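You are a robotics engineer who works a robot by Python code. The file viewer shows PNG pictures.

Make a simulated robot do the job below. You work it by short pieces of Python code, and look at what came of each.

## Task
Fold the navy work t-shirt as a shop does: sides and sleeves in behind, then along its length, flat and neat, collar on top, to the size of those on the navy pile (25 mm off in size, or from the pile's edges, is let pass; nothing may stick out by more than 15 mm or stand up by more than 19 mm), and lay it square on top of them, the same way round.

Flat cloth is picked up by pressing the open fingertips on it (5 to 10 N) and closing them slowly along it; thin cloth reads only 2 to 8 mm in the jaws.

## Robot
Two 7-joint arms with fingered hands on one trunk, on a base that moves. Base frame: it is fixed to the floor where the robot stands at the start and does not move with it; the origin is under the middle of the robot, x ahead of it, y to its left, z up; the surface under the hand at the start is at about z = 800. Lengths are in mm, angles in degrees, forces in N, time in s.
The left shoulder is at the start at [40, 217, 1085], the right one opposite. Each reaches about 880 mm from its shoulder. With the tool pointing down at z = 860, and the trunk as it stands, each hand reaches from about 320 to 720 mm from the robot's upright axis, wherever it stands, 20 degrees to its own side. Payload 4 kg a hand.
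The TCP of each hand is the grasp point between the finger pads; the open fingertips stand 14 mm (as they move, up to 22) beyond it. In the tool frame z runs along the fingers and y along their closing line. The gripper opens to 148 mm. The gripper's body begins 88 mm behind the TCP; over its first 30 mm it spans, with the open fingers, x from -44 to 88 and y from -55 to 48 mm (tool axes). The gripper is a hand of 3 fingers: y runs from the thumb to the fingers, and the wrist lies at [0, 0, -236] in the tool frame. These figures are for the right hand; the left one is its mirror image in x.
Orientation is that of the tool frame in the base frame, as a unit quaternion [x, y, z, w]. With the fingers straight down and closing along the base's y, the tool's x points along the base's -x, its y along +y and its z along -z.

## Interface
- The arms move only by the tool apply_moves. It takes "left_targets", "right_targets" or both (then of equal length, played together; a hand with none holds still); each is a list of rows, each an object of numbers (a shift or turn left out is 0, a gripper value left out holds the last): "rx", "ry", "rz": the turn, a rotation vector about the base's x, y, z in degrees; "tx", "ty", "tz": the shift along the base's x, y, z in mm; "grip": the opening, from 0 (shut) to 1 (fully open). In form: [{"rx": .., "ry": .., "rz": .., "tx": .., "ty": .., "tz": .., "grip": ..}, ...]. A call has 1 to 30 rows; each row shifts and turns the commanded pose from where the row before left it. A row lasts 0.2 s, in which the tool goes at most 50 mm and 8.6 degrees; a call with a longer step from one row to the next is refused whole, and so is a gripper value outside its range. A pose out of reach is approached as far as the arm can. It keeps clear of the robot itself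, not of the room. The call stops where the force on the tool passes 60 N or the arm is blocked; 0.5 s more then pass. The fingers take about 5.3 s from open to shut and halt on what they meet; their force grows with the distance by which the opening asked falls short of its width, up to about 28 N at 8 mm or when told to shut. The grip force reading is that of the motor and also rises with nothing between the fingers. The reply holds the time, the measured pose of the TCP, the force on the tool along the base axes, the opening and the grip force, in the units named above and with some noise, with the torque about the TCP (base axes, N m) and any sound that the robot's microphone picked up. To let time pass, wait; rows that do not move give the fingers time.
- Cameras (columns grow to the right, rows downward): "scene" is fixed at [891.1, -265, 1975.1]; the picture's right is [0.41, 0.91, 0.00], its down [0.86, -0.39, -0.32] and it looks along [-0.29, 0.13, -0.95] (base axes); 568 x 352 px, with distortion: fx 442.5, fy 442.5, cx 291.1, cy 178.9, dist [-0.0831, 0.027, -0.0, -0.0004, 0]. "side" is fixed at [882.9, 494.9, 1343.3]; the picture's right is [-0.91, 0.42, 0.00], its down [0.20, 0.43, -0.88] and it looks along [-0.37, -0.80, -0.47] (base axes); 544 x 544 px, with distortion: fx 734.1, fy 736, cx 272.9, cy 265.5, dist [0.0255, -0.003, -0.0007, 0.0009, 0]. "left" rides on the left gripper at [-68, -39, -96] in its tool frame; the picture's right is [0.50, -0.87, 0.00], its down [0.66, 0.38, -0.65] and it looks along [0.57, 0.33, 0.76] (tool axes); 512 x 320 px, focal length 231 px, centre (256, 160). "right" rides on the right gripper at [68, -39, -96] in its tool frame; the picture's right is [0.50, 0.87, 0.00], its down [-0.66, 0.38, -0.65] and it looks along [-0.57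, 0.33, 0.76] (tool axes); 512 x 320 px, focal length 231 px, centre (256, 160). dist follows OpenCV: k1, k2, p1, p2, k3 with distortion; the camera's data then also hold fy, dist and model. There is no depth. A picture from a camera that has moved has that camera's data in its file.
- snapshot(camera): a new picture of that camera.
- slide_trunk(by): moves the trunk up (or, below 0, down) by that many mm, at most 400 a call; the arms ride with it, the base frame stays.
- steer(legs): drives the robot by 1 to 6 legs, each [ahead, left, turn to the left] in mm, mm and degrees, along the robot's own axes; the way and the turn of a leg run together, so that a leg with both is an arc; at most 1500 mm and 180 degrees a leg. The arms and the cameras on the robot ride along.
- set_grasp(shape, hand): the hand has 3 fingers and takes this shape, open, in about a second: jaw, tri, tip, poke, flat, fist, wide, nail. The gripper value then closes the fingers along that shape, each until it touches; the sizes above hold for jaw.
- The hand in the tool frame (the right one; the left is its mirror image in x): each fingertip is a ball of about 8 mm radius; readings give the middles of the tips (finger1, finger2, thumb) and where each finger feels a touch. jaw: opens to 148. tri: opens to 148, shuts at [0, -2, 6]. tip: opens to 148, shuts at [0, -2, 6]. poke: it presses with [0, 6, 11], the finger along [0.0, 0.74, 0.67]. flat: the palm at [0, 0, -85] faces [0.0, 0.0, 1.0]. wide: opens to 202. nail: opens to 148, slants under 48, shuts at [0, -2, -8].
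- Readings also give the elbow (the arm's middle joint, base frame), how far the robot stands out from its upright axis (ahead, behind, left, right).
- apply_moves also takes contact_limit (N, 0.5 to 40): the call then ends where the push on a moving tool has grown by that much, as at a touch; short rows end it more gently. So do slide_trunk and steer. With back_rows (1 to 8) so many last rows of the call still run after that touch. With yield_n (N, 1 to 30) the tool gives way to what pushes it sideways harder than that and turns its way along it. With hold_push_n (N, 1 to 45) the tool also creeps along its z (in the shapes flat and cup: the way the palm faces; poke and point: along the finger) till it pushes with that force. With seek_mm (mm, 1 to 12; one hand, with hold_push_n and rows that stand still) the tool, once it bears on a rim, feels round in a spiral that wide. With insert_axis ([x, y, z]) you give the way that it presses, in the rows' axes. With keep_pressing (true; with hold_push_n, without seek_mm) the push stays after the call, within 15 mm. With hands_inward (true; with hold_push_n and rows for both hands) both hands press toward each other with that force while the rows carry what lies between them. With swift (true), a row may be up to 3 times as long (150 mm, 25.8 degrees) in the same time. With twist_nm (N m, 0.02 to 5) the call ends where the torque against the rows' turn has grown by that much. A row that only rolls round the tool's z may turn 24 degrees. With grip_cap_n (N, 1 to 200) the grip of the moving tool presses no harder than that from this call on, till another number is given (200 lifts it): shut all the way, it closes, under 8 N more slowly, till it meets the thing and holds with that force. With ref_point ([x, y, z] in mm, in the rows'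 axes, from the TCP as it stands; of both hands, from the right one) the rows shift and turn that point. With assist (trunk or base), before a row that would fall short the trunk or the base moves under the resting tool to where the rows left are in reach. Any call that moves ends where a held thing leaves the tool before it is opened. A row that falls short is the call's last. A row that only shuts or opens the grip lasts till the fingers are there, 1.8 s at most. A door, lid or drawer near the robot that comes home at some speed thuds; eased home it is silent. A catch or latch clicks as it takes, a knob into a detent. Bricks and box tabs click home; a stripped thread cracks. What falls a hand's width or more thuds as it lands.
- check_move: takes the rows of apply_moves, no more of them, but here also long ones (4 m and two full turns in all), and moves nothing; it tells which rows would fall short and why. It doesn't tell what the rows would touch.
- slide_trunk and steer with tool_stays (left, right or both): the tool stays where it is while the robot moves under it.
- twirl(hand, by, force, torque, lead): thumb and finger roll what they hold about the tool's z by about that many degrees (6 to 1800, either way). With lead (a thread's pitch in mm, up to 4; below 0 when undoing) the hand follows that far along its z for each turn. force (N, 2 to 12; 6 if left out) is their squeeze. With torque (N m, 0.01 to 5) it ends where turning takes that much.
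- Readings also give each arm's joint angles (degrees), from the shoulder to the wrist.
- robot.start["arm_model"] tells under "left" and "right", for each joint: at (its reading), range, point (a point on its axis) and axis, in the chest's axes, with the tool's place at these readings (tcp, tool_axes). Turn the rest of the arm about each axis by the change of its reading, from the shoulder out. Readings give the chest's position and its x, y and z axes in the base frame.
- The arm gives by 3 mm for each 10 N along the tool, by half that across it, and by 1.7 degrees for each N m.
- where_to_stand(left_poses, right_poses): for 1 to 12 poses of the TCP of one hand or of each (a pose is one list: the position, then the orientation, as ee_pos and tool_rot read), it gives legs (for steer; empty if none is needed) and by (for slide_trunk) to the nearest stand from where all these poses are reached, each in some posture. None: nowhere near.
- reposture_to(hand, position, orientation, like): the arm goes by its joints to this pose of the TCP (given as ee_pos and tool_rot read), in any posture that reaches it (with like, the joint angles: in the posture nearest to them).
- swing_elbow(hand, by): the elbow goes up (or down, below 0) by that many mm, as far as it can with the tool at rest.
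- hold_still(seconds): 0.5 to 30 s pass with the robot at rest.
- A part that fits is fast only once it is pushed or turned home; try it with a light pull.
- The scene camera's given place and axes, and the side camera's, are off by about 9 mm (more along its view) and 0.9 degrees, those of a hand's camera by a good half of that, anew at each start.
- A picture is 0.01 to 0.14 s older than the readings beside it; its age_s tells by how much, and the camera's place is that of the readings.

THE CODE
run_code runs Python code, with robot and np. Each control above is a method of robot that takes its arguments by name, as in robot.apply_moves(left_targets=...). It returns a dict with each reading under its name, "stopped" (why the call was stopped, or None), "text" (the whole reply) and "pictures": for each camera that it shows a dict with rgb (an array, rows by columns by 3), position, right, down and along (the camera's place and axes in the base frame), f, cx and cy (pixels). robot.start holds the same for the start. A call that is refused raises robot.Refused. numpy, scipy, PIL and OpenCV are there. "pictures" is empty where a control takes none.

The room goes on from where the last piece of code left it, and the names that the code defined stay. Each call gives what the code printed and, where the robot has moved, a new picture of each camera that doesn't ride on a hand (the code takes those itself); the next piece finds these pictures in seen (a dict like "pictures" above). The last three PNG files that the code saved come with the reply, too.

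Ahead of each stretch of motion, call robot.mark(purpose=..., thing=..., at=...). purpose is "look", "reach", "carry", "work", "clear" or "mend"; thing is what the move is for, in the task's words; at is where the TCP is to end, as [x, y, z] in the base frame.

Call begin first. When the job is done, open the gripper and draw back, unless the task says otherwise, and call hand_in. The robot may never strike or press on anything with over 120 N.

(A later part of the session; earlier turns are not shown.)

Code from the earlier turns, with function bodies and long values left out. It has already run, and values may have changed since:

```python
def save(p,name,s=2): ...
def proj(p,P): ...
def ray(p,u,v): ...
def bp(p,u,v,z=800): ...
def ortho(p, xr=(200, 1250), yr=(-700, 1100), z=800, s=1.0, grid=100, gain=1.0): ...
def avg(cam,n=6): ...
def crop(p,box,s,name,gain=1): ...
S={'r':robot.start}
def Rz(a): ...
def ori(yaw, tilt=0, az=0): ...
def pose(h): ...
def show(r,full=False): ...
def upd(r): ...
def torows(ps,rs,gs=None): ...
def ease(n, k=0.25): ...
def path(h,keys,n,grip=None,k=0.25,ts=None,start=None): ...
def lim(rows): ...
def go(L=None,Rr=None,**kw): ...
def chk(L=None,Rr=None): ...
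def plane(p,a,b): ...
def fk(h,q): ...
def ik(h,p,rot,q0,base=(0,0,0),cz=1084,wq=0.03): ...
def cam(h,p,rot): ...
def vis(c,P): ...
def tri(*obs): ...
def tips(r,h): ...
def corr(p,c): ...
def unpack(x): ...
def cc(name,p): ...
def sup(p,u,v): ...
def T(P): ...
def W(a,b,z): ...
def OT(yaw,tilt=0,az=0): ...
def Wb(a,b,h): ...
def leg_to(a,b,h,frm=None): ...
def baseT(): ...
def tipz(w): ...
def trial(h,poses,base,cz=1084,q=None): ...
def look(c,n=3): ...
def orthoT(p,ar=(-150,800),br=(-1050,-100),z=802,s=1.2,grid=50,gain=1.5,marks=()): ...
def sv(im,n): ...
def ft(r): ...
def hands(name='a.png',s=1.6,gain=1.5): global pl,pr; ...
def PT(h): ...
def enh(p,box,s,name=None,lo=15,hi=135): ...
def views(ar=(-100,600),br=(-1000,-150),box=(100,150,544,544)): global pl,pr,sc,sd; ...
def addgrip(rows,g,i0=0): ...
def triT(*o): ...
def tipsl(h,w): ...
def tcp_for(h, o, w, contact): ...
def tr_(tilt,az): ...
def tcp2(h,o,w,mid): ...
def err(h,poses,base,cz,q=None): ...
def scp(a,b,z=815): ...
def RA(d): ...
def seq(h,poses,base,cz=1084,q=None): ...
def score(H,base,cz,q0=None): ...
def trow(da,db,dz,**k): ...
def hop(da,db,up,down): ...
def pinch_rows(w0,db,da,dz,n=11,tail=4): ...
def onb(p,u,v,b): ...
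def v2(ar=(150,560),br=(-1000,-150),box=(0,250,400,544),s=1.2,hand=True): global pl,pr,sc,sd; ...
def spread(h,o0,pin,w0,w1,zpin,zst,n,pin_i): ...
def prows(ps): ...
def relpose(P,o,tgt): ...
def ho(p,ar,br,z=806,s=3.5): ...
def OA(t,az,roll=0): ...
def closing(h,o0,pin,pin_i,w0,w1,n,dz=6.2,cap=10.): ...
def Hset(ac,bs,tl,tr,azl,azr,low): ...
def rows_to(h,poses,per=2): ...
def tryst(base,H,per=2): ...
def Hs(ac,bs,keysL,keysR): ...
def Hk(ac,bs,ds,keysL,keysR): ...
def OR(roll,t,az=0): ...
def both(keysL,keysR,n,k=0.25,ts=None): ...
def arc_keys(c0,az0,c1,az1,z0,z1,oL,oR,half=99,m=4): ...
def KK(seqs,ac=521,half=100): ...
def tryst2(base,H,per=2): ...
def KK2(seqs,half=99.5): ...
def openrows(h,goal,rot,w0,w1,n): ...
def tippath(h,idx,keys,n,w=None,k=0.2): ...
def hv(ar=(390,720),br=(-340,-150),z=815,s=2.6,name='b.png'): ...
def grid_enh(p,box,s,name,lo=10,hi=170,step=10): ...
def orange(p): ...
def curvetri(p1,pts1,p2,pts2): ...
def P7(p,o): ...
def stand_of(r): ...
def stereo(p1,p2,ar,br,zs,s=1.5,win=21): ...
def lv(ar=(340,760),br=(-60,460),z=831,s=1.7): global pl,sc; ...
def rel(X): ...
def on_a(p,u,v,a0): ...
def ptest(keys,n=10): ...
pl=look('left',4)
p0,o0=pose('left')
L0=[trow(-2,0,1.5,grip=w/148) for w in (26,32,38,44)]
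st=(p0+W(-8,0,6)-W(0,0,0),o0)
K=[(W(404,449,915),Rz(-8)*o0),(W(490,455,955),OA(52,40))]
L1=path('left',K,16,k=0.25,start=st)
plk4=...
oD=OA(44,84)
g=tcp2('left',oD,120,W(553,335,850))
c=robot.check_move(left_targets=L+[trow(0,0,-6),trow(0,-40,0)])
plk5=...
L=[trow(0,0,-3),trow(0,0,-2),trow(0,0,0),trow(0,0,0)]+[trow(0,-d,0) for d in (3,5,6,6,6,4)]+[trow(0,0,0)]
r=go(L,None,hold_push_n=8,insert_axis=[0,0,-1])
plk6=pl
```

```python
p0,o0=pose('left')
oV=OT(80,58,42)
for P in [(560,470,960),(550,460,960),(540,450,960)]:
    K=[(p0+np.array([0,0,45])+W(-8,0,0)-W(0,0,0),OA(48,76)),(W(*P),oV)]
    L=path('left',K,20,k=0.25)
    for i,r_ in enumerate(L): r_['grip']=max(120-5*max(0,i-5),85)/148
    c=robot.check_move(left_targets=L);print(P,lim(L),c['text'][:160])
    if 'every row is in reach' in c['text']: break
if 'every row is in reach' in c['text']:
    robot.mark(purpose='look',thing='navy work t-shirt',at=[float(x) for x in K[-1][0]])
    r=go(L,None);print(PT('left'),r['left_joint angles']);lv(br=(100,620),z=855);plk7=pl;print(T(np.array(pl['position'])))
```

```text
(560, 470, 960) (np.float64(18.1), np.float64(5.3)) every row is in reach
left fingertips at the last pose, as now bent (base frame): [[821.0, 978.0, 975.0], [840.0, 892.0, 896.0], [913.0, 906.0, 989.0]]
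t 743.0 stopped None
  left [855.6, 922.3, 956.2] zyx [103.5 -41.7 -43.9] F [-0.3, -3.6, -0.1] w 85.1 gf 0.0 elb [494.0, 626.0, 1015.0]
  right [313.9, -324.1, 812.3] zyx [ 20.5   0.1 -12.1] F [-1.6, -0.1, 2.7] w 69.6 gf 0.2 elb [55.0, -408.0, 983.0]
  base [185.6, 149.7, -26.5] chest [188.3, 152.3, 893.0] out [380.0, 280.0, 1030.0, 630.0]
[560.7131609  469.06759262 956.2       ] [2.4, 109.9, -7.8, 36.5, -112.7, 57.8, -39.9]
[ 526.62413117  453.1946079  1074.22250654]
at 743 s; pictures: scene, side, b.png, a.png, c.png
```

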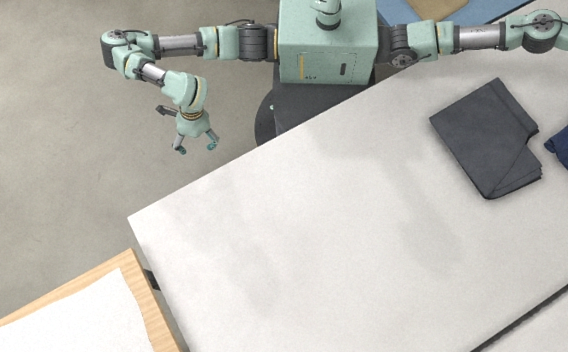

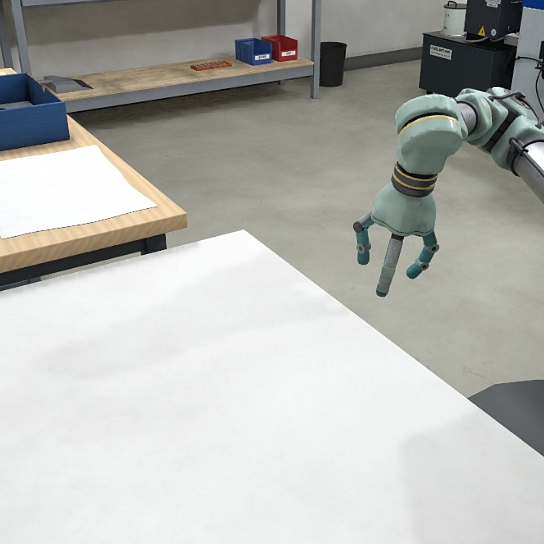

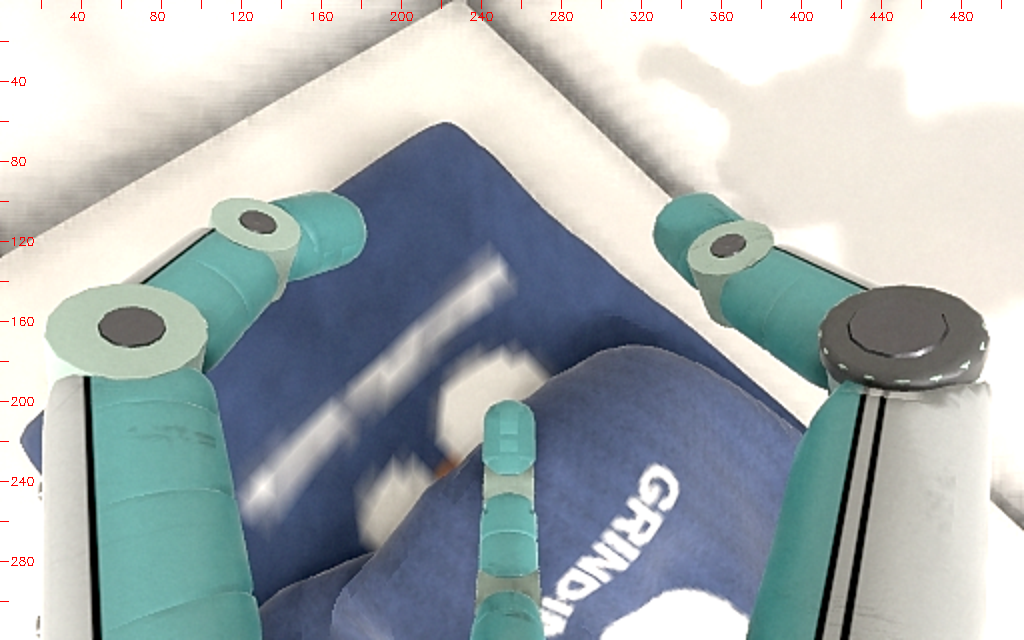

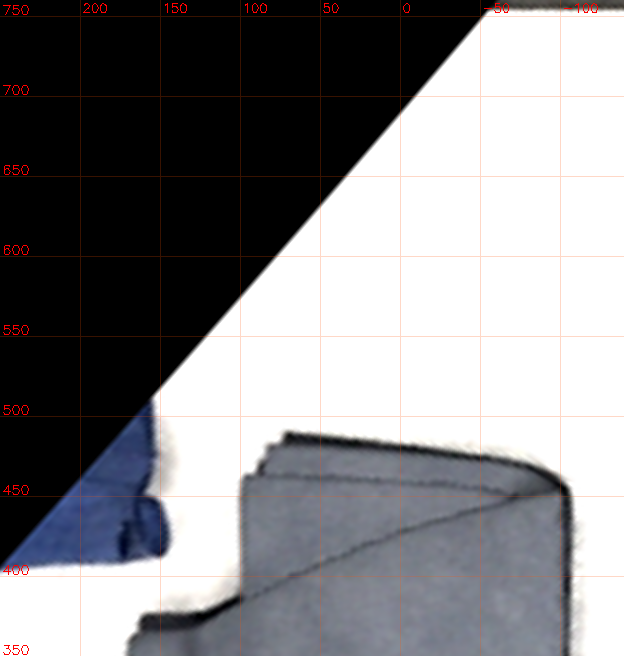

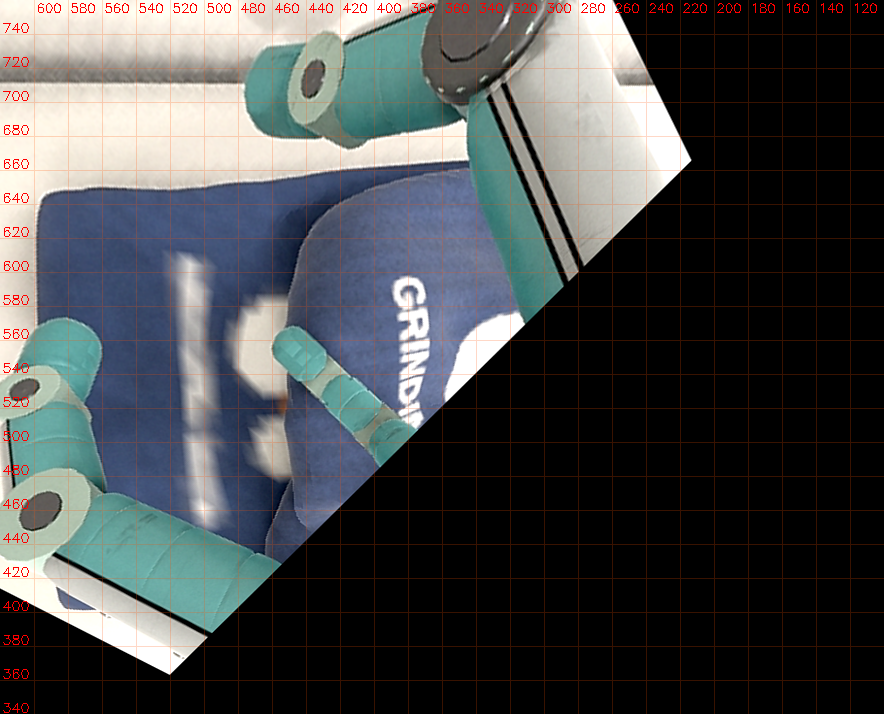

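```python
print('G',triT((plk6,326,110),(plk7,330,243)))
for t_,az_ in [(46,36),(48,36),(50,36),(52,36)]:
    oC=OA(t_,az_);pS=closing('left',oC,(600,403),1,62,10,11,dz=7.,cap=9.)
    g=pS[0][0]+np.array([0,0,39.]);g2=pS[-1][0]+np.array([0,0,39.])
    print(t_,[T(g+pS[0][1].apply(t)).round(0) for t in tipsl('left',62)],ptest([(g+np.array([0,0,30]),pS[0][1]),(g,pS[0][1]),(g2,pS[-1][1])],12))
for P,o in [((525,575,868),OA(64,48)),((525,585,868),OA(68,48)),((525,592,872),OA(72,48)),((525,600,878),OA(78,49)),((520,610,885),OA(84,50)),((625,445,880),OA(60,36))]:
    print(P,ptest([(W(*P),o)],10))
```

```text
G (array([582. , 388.3, 881.4]), [0.6, 0.6])
46 [array([561., 457., 848.]), array([600., 403., 855.]), array([611., 458., 893.])] left hand would fall short: row 7 (row 7: the arm is stretched; short by 9.0 mm and 7.0 degrees; another posture of the arm reaches the last pose; with assist the robot l
48 [array([561., 457., 848.]), array([600., 403., 855.]), array([609., 457., 895.])] every row is in reach
50 [array([561., 457., 848.]), array([600., 403., 855.]), array([608., 456., 896.])] every row is in reach
52 [array([561., 457., 848.]), array([600., 403., 855.]), array([607., 455., 897.])] every row is in reach
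(525, 575, 868) every row is in reach
(525, 585, 868) every row is in reach
(525, 592, 872) every row is in reach
(525, 600, 878) every row is in reach
(520, 610, 885) every row is in reach
(625, 445, 880) every row is in reach
at 743 s; pictures: scene, side
```

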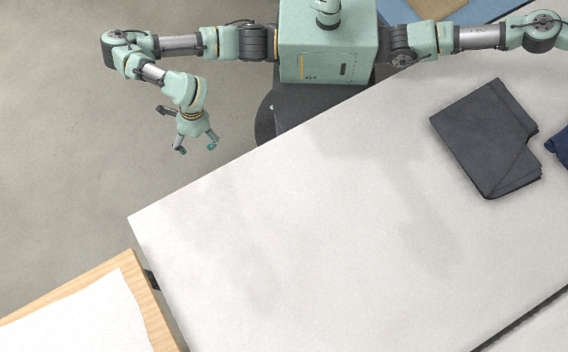

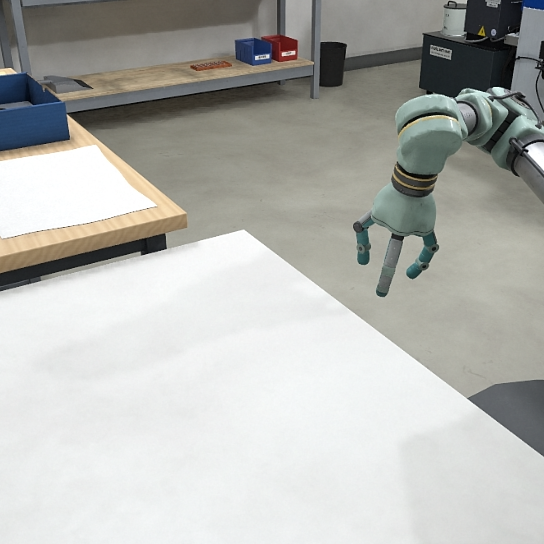

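```python
for t_ in (49,51,53):
    oC=OA(t_,34);pS=closing('left',oC,(601,411),1,66,10,12,dz=7.,cap=8.)
    g=pS[0][0]+np.array([0,0,40.]);g2=pS[-1][0]+np.array([0,0,39.])
    L=path('left',[(g+np.array([0,0,48])+W(-10,0,0)-W(0,0,0),OA(t_+4,35)),(g,pS[0][1])],16,k=0.3,grip=66/148)
    c=robot.check_move(left_targets=L+prows(pS));print(t_,[T(g+pS[0][1].apply(t)).round(0) for t in tipsl('left',66)],lim(L),c['text'][:100])
    if 'every row is in reach' in c['text']: break
if 'every row is in reach' in c['text']:
    robot.mark(purpose='mend',thing='navy work t-shirt',at=[float(x) for x in g])
    r=go(L+[trow(0,0,0)]*2,None)
    print([T(p).round(1) for p in tips(S['r'],'left')],r.get('left_mean force'),r.get('left_touch'),T(np.array(r['left_elbow'])))
    pl=look('left',4);grid_enh(pl,(0,0,512,320),2,'b.png',hi=170,step=20)
```

```text
49 [array([561., 470., 849.]), array([601., 411., 856.]), array([612., 467., 899.])] (np.float64(17.4), np.float64(4.6)) every row is in reach
left fingertips at the last pose, as now bent (base frame): [[859.0, 901.0, 83
t 747.2 stopped None
  left [883.6, 902.2, 874.5] zyx [129.4   5.8 -49.4] F [-0.6, 0.6, 5.2] w 65.3 gf 0.0 elb [531.0, 616.0, 975.0]
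  right [313.5, -324.4, 812.2] zyx [ 20.5   0.1 -12.1] F [-2.0, -0.2, 2.5] w 69.6 gf 0.2 elb [55.0, -408.0, 983.0]
  base [185.6, 149.7, -26.5] chest [187.8, 152.0, 893.0] out [380.0, 280.0, 1020.0, 630.0]
[array([561.2, 468.4, 852.7]), array([600.6, 411.8, 859.6]), array([610.8, 465.3, 901.5])] [-0.71, 0.11, 4.46] None [207.90332476 195.73616464 975.        ]
at 748 s; pictures: scene, side, b.png
```

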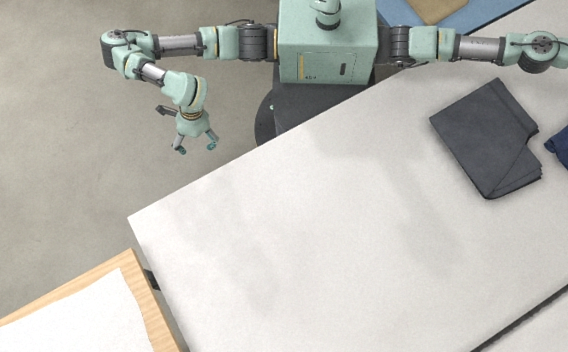

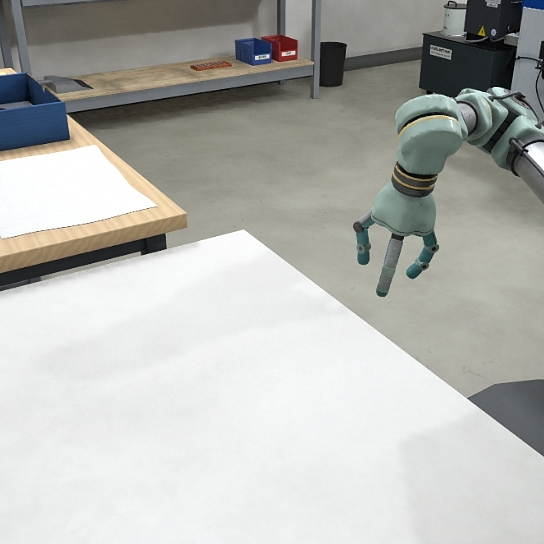

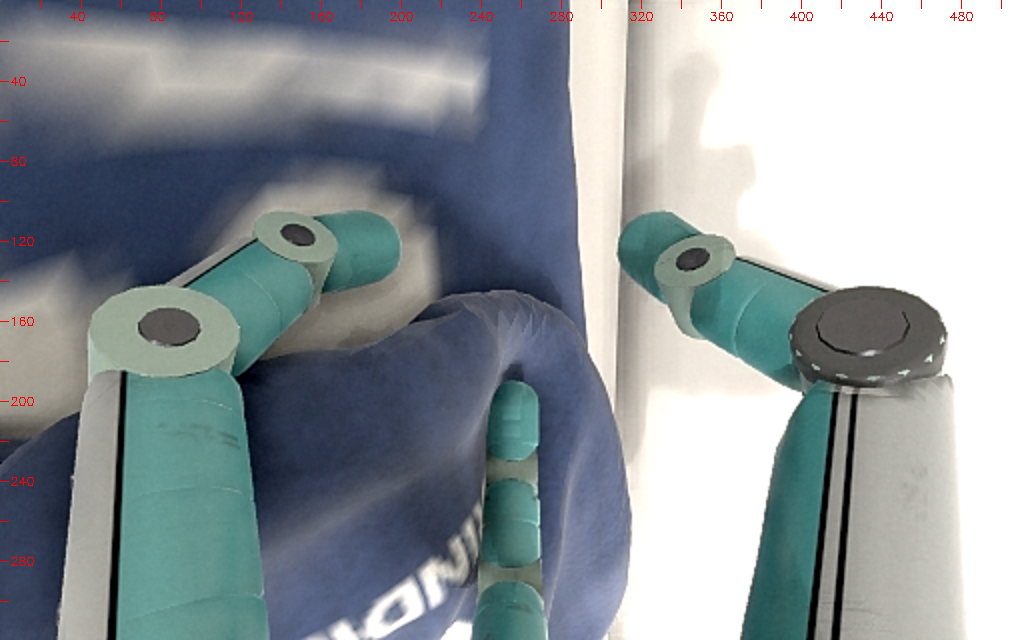

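```python
pS2=closing('left',oC,(601,411),1,65.3,10,12,dz=11.,cap=10.)
p0,o0=pose('left')
first=torows(np.array([pS[0][0],pS2[0][0]]),[pS[0][1],pS2[0][1]])
L=first+[trow(0,0,0)]+prows(pS2)+[trow(0,0,0,grip=0) for _ in range(4)]
c=robot.check_move(left_targets=L);print(c['text'][:100])
if 'every row is in reach' in c['text']:
    robot.mark(purpose='mend',thing='navy work t-shirt',at=[float(x) for x in pS2[-1][0]+np.array([0,0,43])])
    r=go(L,None,hold_push_n=8,insert_axis=[0,0,-1])
    print([T(p).round(1) for p in tips(S['r'],'left')],PT('left'),r.get('left_touch'))
    pl=look('left',3);grid_enh(pl,(0,0,512,320),2,'b.png',hi=170,step=20)
```

```text
every row is in reach
left fingertips at the last pose, as now bent (base frame): [[867.0, 896.0, 83
t 752.3 stopped None
  left [891.7, 878.4, 860.3] zyx [129.5  10.1 -49.5] F [-2.2, 2.7, 7.7] w 20.8 gf 27.9 elb [504.0, 637.0, 962.0]
  right [313.3, -324.6, 812.1] zyx [ 20.5   0.1 -12.1] F [-1.6, 0.2, 2.9] w 69.6 gf 0.0 elb [55.0, -408.0, 984.0]
  base [185.6, 149.7, -26.5] chest [187.3, 151.9, 893.0] out [380.0, 280.0, 990.0, 630.0]
[array([587.2, 430.7, 855.8]), array([598.6, 415.1, 860.6]), array([599. , 427.9, 867.7])] [592.37954642 421.86949914 860.3       ] None
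at 752 s; pictures: scene, side, b.png
```

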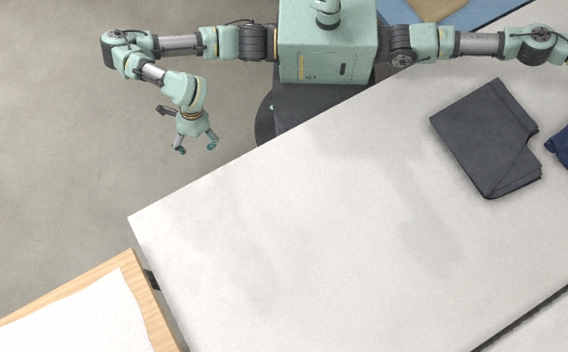

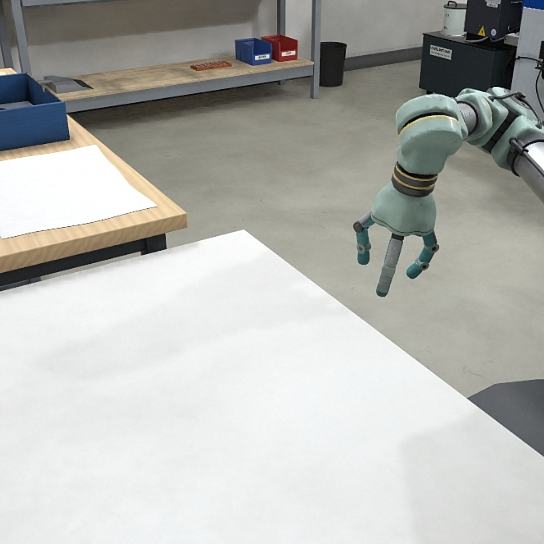

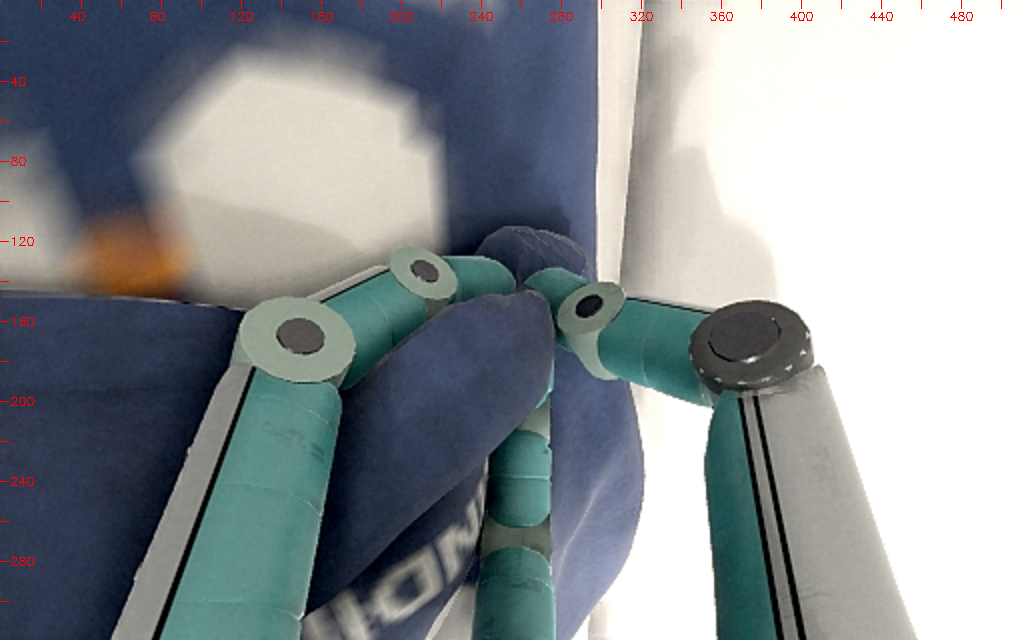

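```python
import inspect
print(PT('left') if True else '')
```

```text
[592.37954642 421.86949914 860.3       ]
at 752 s; pictures: none, as the robot has not moved
```

```python
lv(ar=(340,760),br=(100,660),z=840,s=1.7)
print(S['r']['text'])
```

```text
time_s: 752.3
left_ee_pos: [891.7, 878.4, 860.3]
left_tool_rot: [0.834, -0.353, 0.25, -0.343]
left_contact_force: [-2.2, 2.7, 7.7]
left_mean force: [-1.95, 2.69, 7.35]
left_wrist_torque: [-0.1, 0.02, -0.05]
left_gripper_width: 20.8
left_finger_force: 27.9
left_shape: jaw
left_fingertips: [[-10.8, 1.6, 2.2], [9.0, 0.1, 1.9], [0.0, -11.5, 1.9]]
left_joint angles: [1.0, 100.5, 1.7, 36.8, -106.0, 58.3, 3.6]
left_elbow: [504.0, 637.0, 962.0]
right_ee_pos: [313.3, -324.6, 812.1]
right_tool_rot: [-0.177, 0.979, -0.104, 0.018]
right_contact_force: [-1.6, 0.2, 2.9]
right_mean force: [-1.66, -0.14, 3.08]
right_wrist_torque: [0.08, -0.13, 0.07]
right_gripper_width: 69.6
right_finger_force: 0.0
right_shape: jaw
right_fingertips: [[37.0, 20.6, 5.8], [-37.2, 22.0, 5.8], [0.7, -43.7, 5.5]]
right_joint angles: [139.3, 74.0, -111.4, 134.5, -120.1, 128.0, 55.4]
right_elbow: [55.0, -408.0, 984.0]
left joints allow a turn about the tool's z of: [170.0, -170.0]
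trunk travel left (down, up): [-65.0, 441.0]
robot x, y, heading: [185.6, 149.7, -26.5]
stands out: [380.0, 280.0, 990.0, 630.0]
chest position: [187.3, 151.9, 893.0]
chest axes: [[0.8957, -0.4447, -0.0014], [0.4447, 0.8957, -0.0001], [0.0013, -0.0005, 1.0]]
at 752 s; pictures: b.png, a.png, c.png
```

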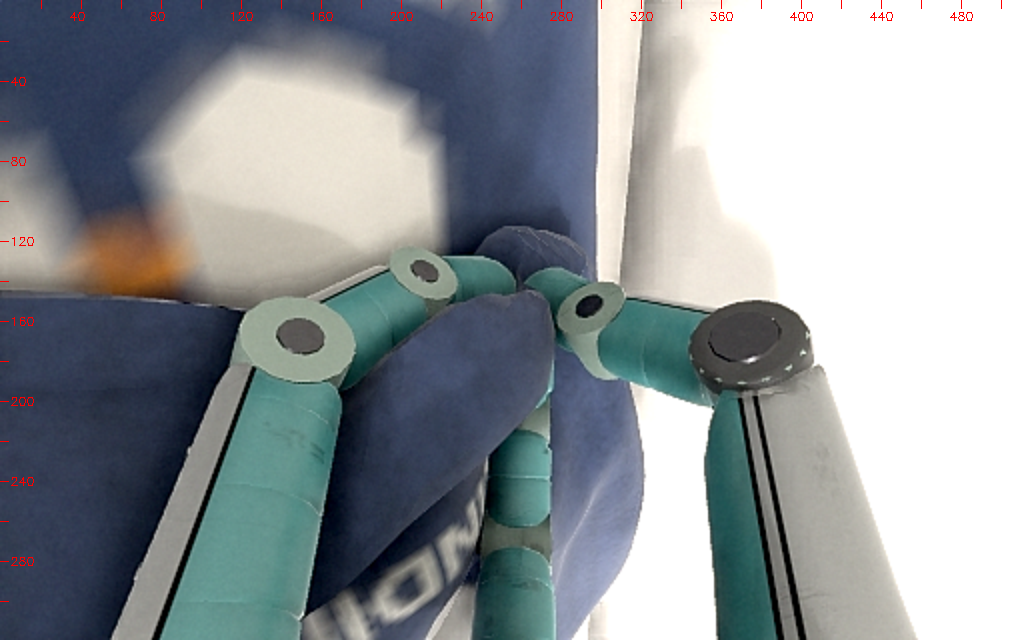

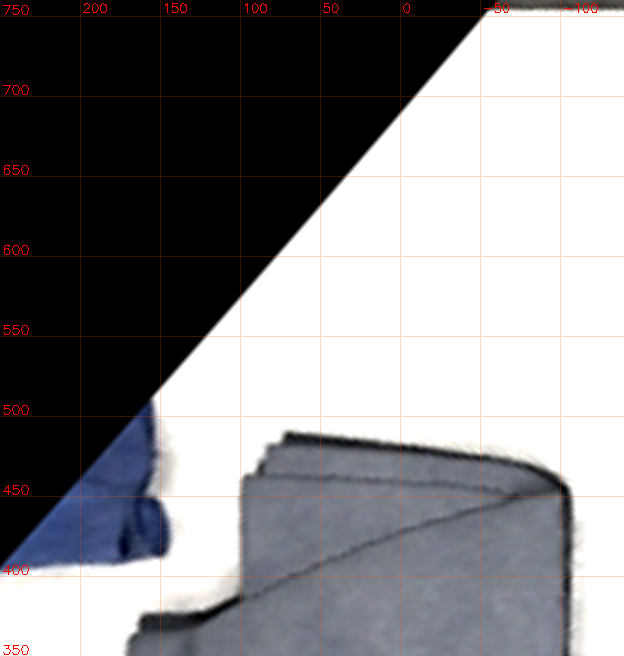

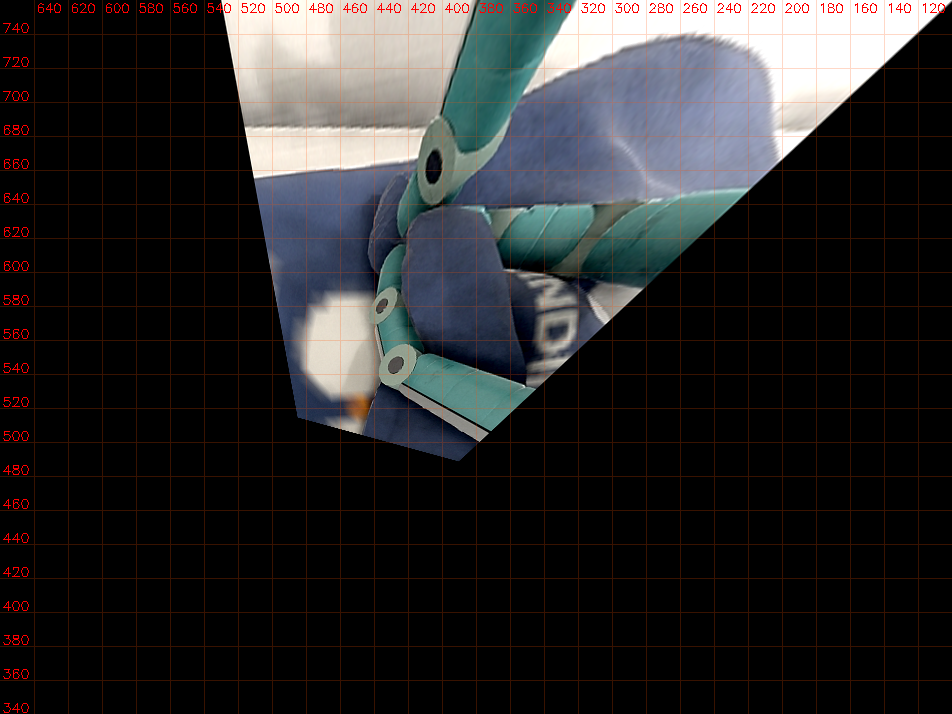

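```python
p,o=pose('left')
print(np.degrees((o*OR(10,49,34).inv()).magnitude()),np.degrees((o*OR(-10,49,34).inv()).magnitude()),np.degrees((o*OA(49,34).inv()).magnitude()))
for (a,b,z,t,az) in [(615,440,895,56,34),(622,445,890,58,34),(625,450,868,60,34),(630,455,868,62,34),(625,470,868,64,36)]:
    print((a,b,z,t,az),ptest([(W(600,426,890),OA(52,34)),(W(a,b,z),OA(t,az))],8))
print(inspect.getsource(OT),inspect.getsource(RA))
```

```text
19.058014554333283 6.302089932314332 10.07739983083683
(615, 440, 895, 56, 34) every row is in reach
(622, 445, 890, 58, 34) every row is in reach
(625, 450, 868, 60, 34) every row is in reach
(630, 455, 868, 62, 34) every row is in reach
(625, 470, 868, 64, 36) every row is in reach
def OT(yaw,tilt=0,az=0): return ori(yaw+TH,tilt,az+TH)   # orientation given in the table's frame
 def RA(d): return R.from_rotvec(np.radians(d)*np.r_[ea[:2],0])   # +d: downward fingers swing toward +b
at 752 s; pictures: scene, side
```

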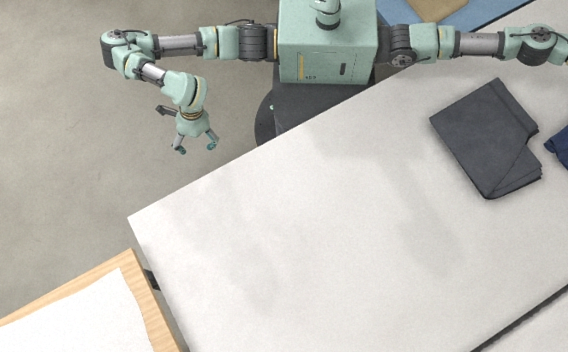

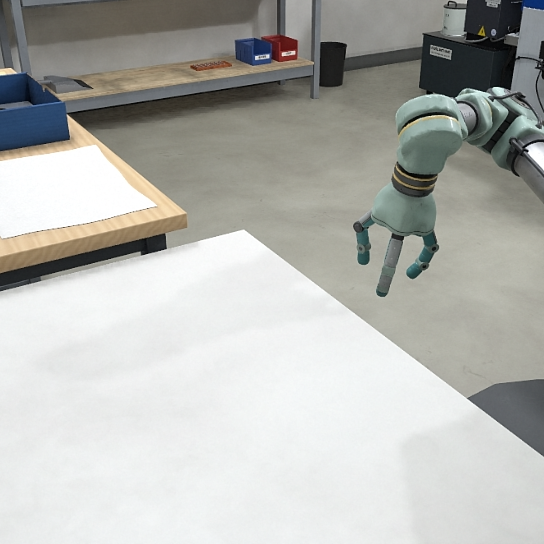

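```python
robot.mark(purpose="mend",thing="navy work t-shirt: draw the far corner of the fold out flat",at=list(W(618,442,888)))
L=path('left',[(W(598,426,884),OA(52,34)),(W(618,442,888),OA(58,34))],10)
r=go(L)
lv(ar=(340,760),br=(100,660),z=840,s=1.5)
```

```text
t 755.2 stopped None
  left [916.6, 900.4, 884.3] zyx [129.7   0.  -57.9] F [-1.1, -1.9, 0.7] w 20.5 gf 27.6 elb [534.0, 614.0, 974.0]
  right [313.7, -324.1, 812.4] zyx [ 20.5   0.1 -12.1] F [-2.1, 0.0, 2.9] w 69.6 gf 0.1 elb [54.0, -408.0, 983.0]
  base [185.6, 149.7, -26.5] chest [188.4, 152.2, 893.0] out [380.0, 280.0, 1010.0, 630.0]
at 755 s; pictures: scene, side, b.png, a.png, c.png
```

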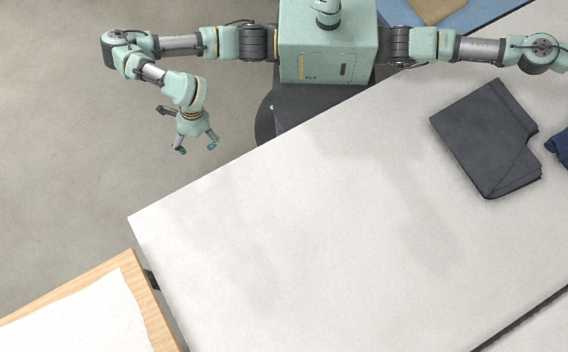

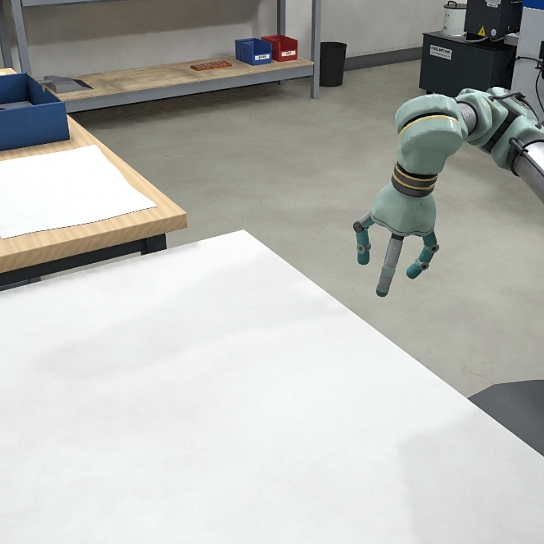

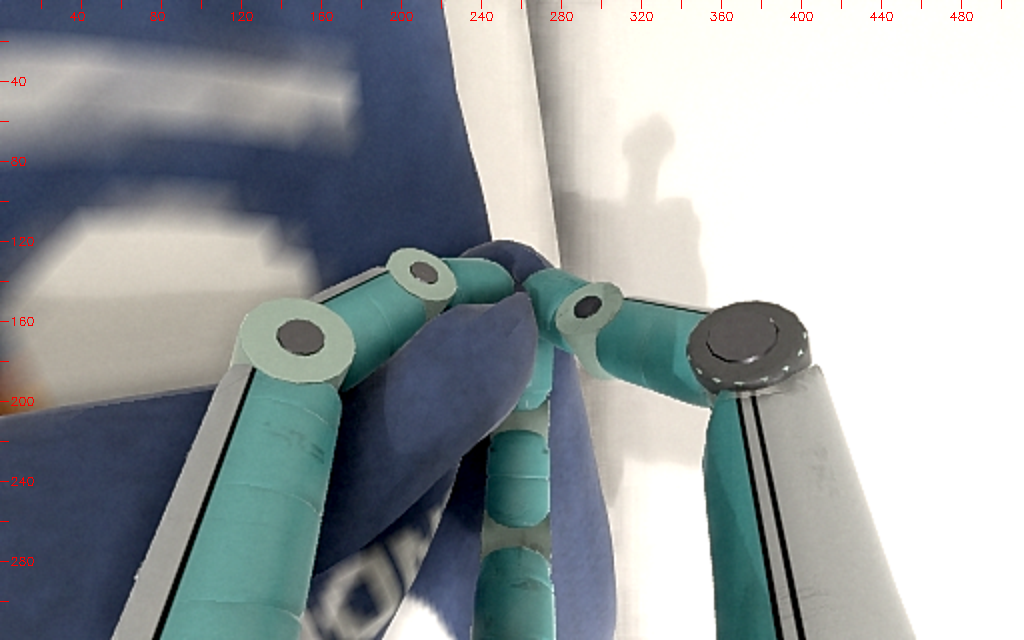

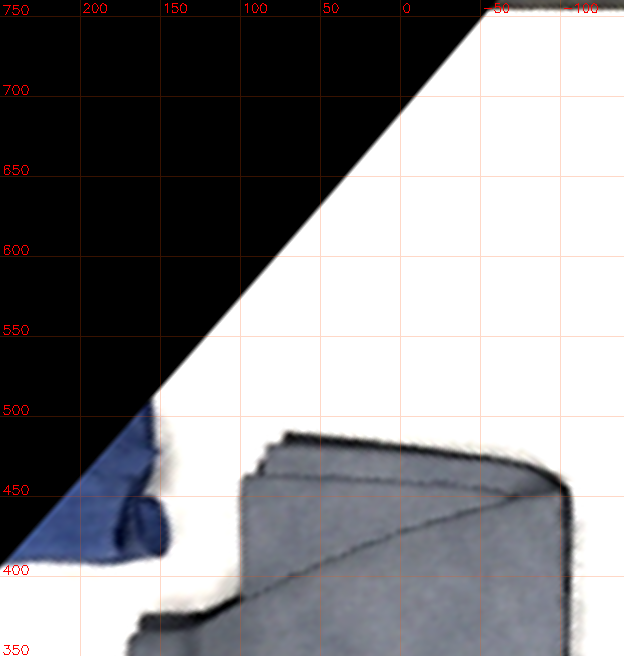

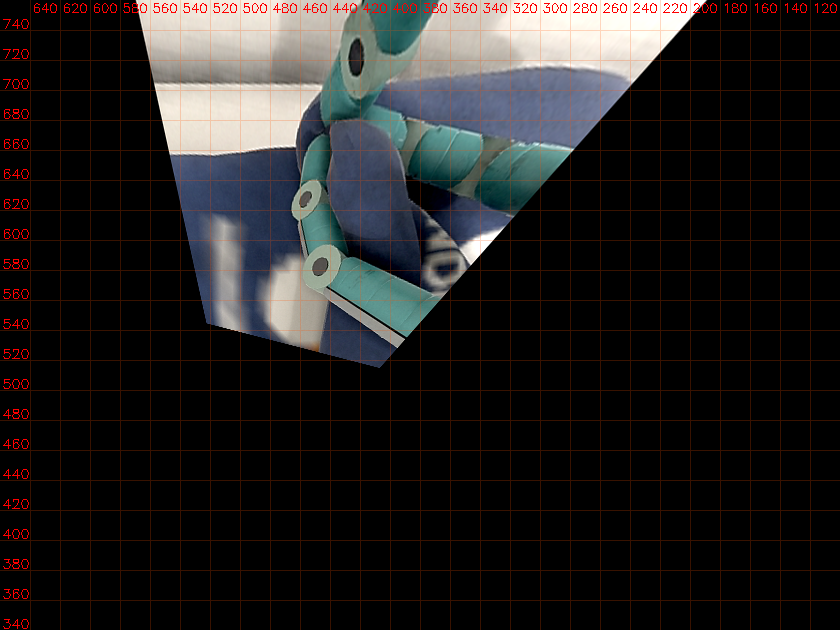

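```python
robot.mark(purpose="mend",thing="navy work t-shirt: set the far corner down",at=list(W(625,446,864)))
L=path('left',[(W(625,446,864),OA(59,34))],6)
r=go(L,contact_limit=6)
print(PT('left'),[np.round(t,0) for t in tips(S['r'],'left')])
robot.mark(purpose="clear",thing="navy work t-shirt",at=list(W(625,446,882)))
L=[trow(0.5,0.3,2.2,grip=(20.5+(75-20.5)*(i+1)/9)/148) for i in range(9)]
r=go(L)
print(PT('left'),[np.round(t,0) for t in tips(S['r'],'left')])
lv(ar=(340,760),br=(100,660),z=840,s=1.5)
```

```text
t 757.4 stopped None
  left [921.5, 904.8, 865.7] zyx [129.6   0.2 -58.9] F [-1.6, -0.2, 3.7] w 20.5 gf 27.6 elb [540.0, 612.0, 961.0]
  right [313.5, -324.6, 812.1] zyx [ 20.5   0.1 -12.1] F [-1.3, 0.1, 2.9] w 69.6 gf 0.0 elb [55.0, -408.0, 983.0]
  base [185.6, 149.7, -26.5] chest [187.8, 151.8, 893.0] out [380.0, 280.0, 1020.0, 630.0]
[624.60233817 445.25093819 865.7       ] [array([916., 913., 864.]), array([928., 898., 864.]), array([927., 910., 875.])]
t 760.4 stopped None
  left [926.5, 906.3, 882.0] zyx [129.1  -0.  -59.1] F [-0.8, 0.7, 0.8] w 74.6 gf 0.0 elb [568.0, 589.0, 960.0]
  right [313.8, -324.1, 812.4] zyx [ 20.5   0.1 -12.1] F [-1.6, 0.4, 3.0] w 69.6 gf 0.2 elb [54.0, -408.0, 983.0]
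  base [185.6, 149.7, -26.5] chest [188.4, 152.1, 892.8] out [380.0, 280.0, 1040.0, 630.0]
[629.72436855 446.25831339 882.        ] [array([897., 933., 860.]), array([946., 870., 858.]), array([949., 923., 918.])]
at 760 s; pictures: scene, side, b.png, a.png, c.png
```

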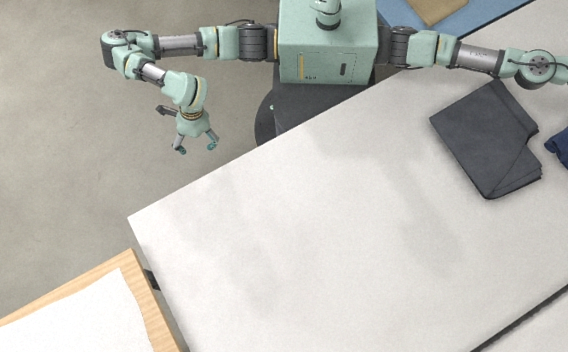

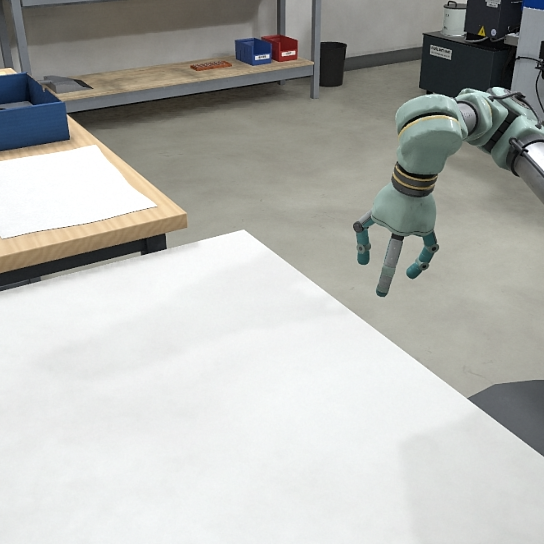

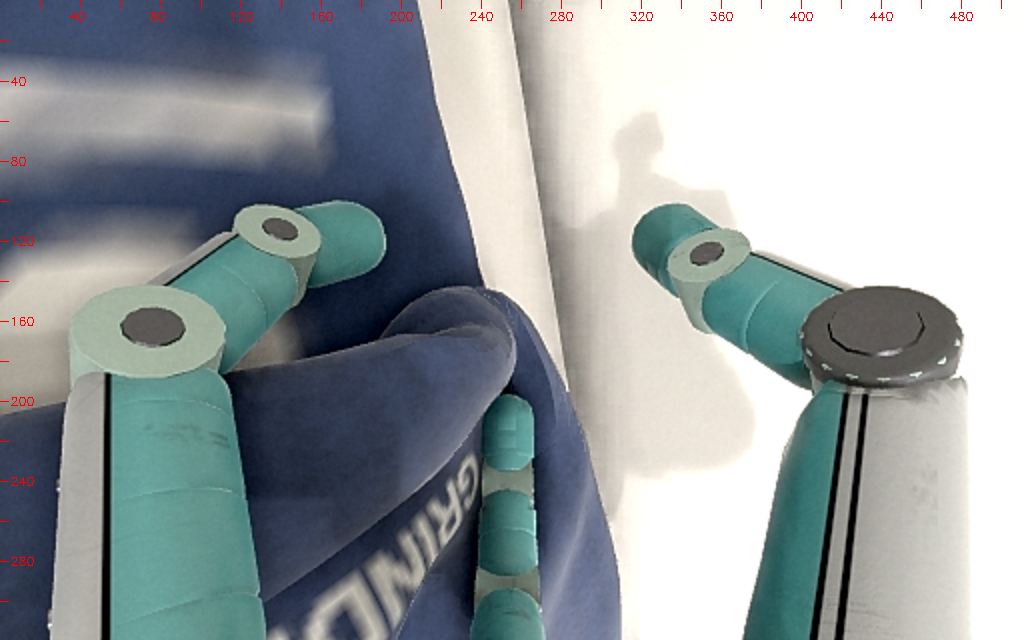

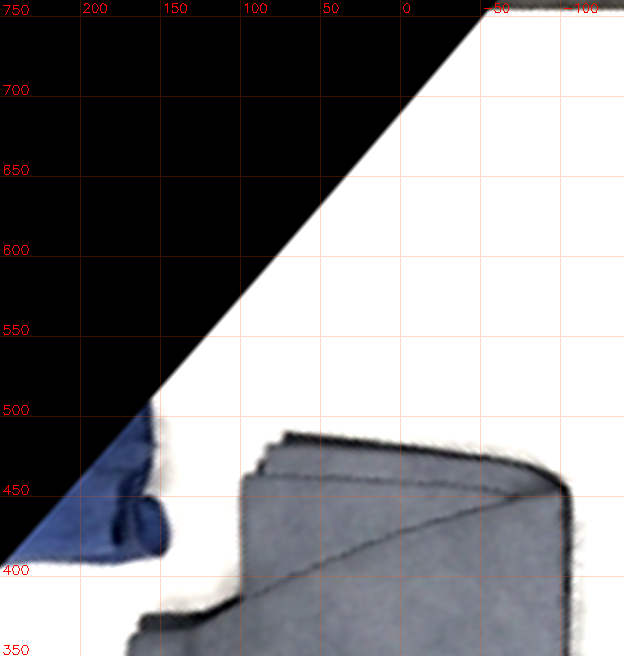

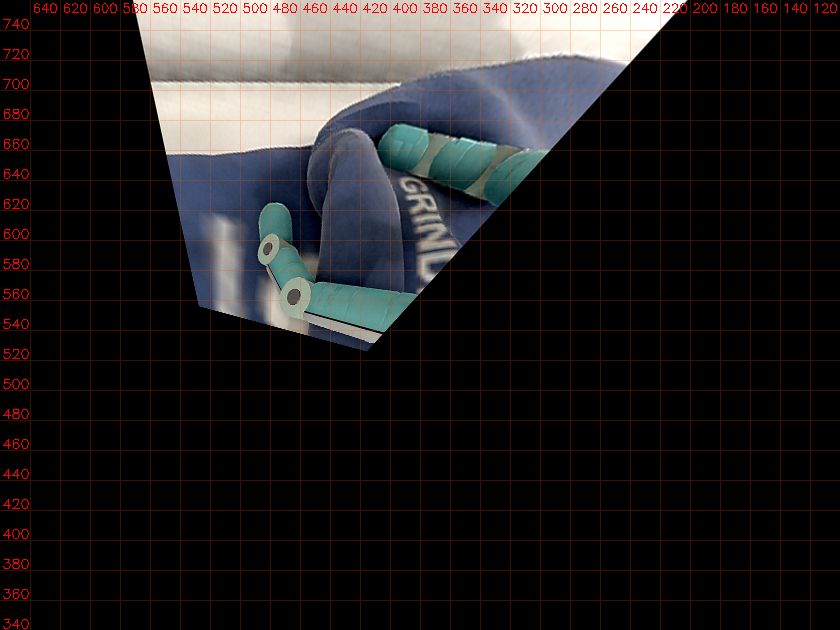

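```python
keys=[(W(622,440,925),OA(56,35)),(W(560,400,975),OA(44,38))]
print(ptest(keys,10))
robot.mark(purpose="reach",thing="navy work t-shirt: over it, to pat the fold flat",at=list(W(560,400,975)))
L=path('left',keys,12)
for i,row in enumerate(L): row['grip']=min(1.0,(75+max(0,i-2)*8.2)/148)
r=go(L)
lv(ar=(340,760),br=(100,660),z=845,s=1.6)
pA=pl
```

```text
left hand would fall short: row 1, 2, 4 (row 1: the arm is stretched; short by 8.0 mm and 1.0 degrees; another posture of the arm reaches the last pose; with assist the r
t 760.9 stopped None
  left [926.5, 906.4, 882.1] zyx [129.1  -0.  -59.1] F [-0.6, 0.7, 0.5] w 74.2 gf 0.2 elb [568.0, 589.0, 960.0]
  right [313.8, -324.1, 812.4] zyx [ 20.5   0.1 -12.1] F [-1.8, 0.3, 2.7] w 69.6 gf 0.1 elb [54.0, -408.0, 983.0]
  base [185.7, 149.7, -26.5] chest [188.4, 152.2, 892.8] out [380.0, 280.0, 1040.0, 630.0]
at 761 s; pictures: scene, side, b.png, a.png, c.png
```

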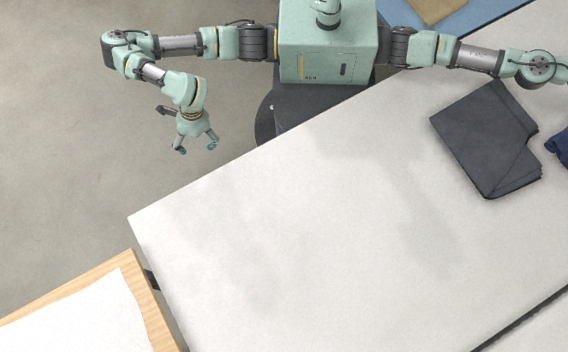

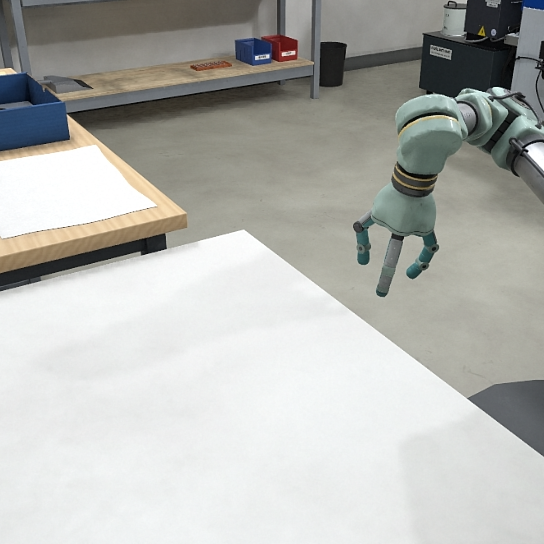

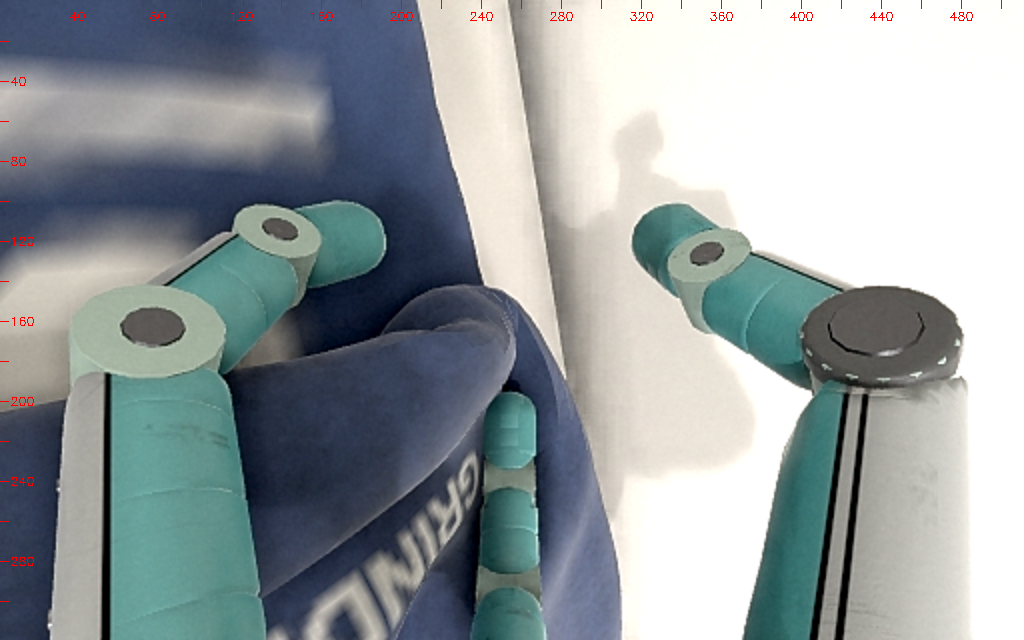

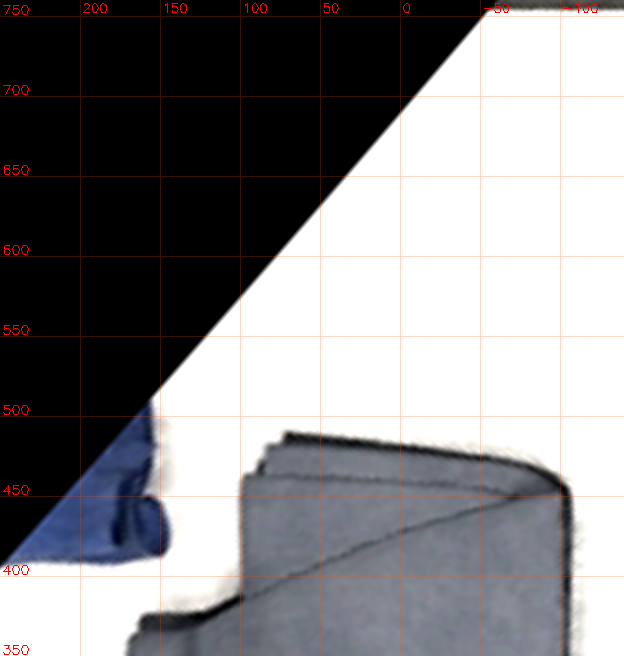

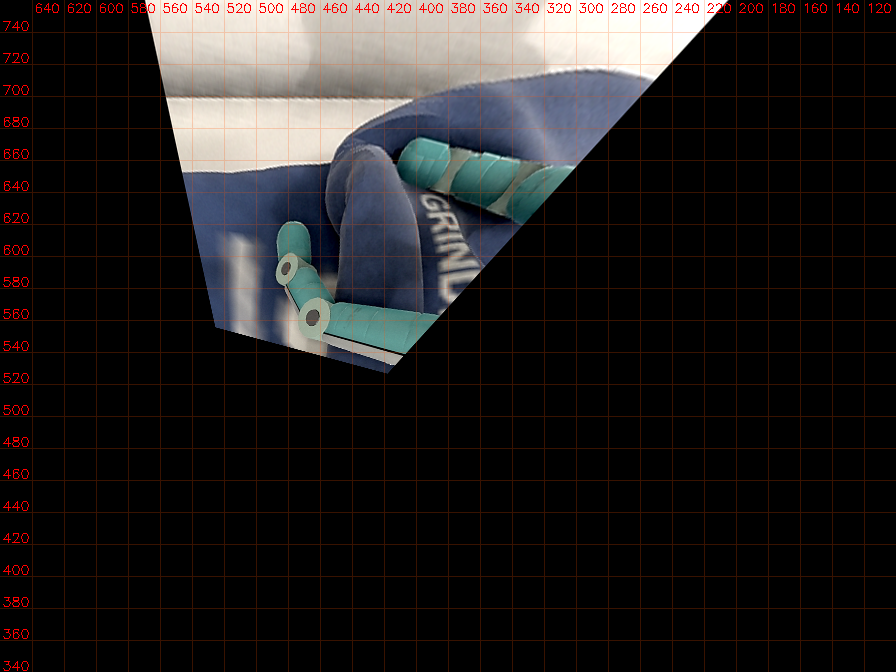

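```python
print(r['text'][:900])
for keys in [[(W(618,438,925),OA(62,35)),(W(560,400,975),OA(48,38))],[(W(612,434,925),OA(60,35)),(W(555,395,975),OA(46,38))]]:
    L=path('left',keys,12)
    print(robot.check_move(left_targets=L)['text'][:600])
```

```text
time_s: 760.9
left_ee_pos: [926.5, 906.4, 882.1]
left_tool_rot: [0.785, -0.374, 0.212, -0.445]
left_contact_force: [-0.6, 0.7, 0.5]
left_wrist_torque: [-0.07, -0.03, -0.12]
left_gripper_width: 74.2
left_finger_force: 0.2
left_shape: jaw
left_fingertips: [[-39.1, 21.6, 5.8], [39.3, 23.2, 6.1], [0.6, -45.3, 5.5]]
left_joint angles: [-46.3, 107.5, 28.0, 13.6, -81.3, 44.2, -9.5]
left_elbow: [568.0, 589.0, 960.0]
left hand out of reach, approached as far as the arm can: row 1 (row 1: the arm is stretched; short by 6.0 mm and 1.0 degrees)
right_ee_pos: [313.8, -324.1, 812.4]
right_tool_rot: [-0.177, 0.979, -0.104, 0.018]
right_contact_force: [-1.8, 0.3, 2.7]
right_wrist_torque: [0.03, -0.15, 0.06]
right_gripper_width: 69.6
right_finger_force: 0.1
right_shape: jaw
right_fingertips: [[37.0, 20.6, 5.8], [-37.2, 22.0, 5.8], [0.7, -43.7, 5.5]]
right_joint angles: [139.5, 74.0, -111.4, 134.6, -120.1
every row is in reach
left fingertips at the last pose, as now bent (base frame): [[827.0, 874.0, 955.0], [881.0, 816.0, 954.0], [886.0, 877.0, 1005.0]]
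every row is in reach
left fingertips at the last pose, as now bent (base frame): [[822.0, 868.0, 955.0], [876.0, 810.0, 954.0], [882.0, 872.0, 1003.0]]
at 761 s; pictures: scene, side
```

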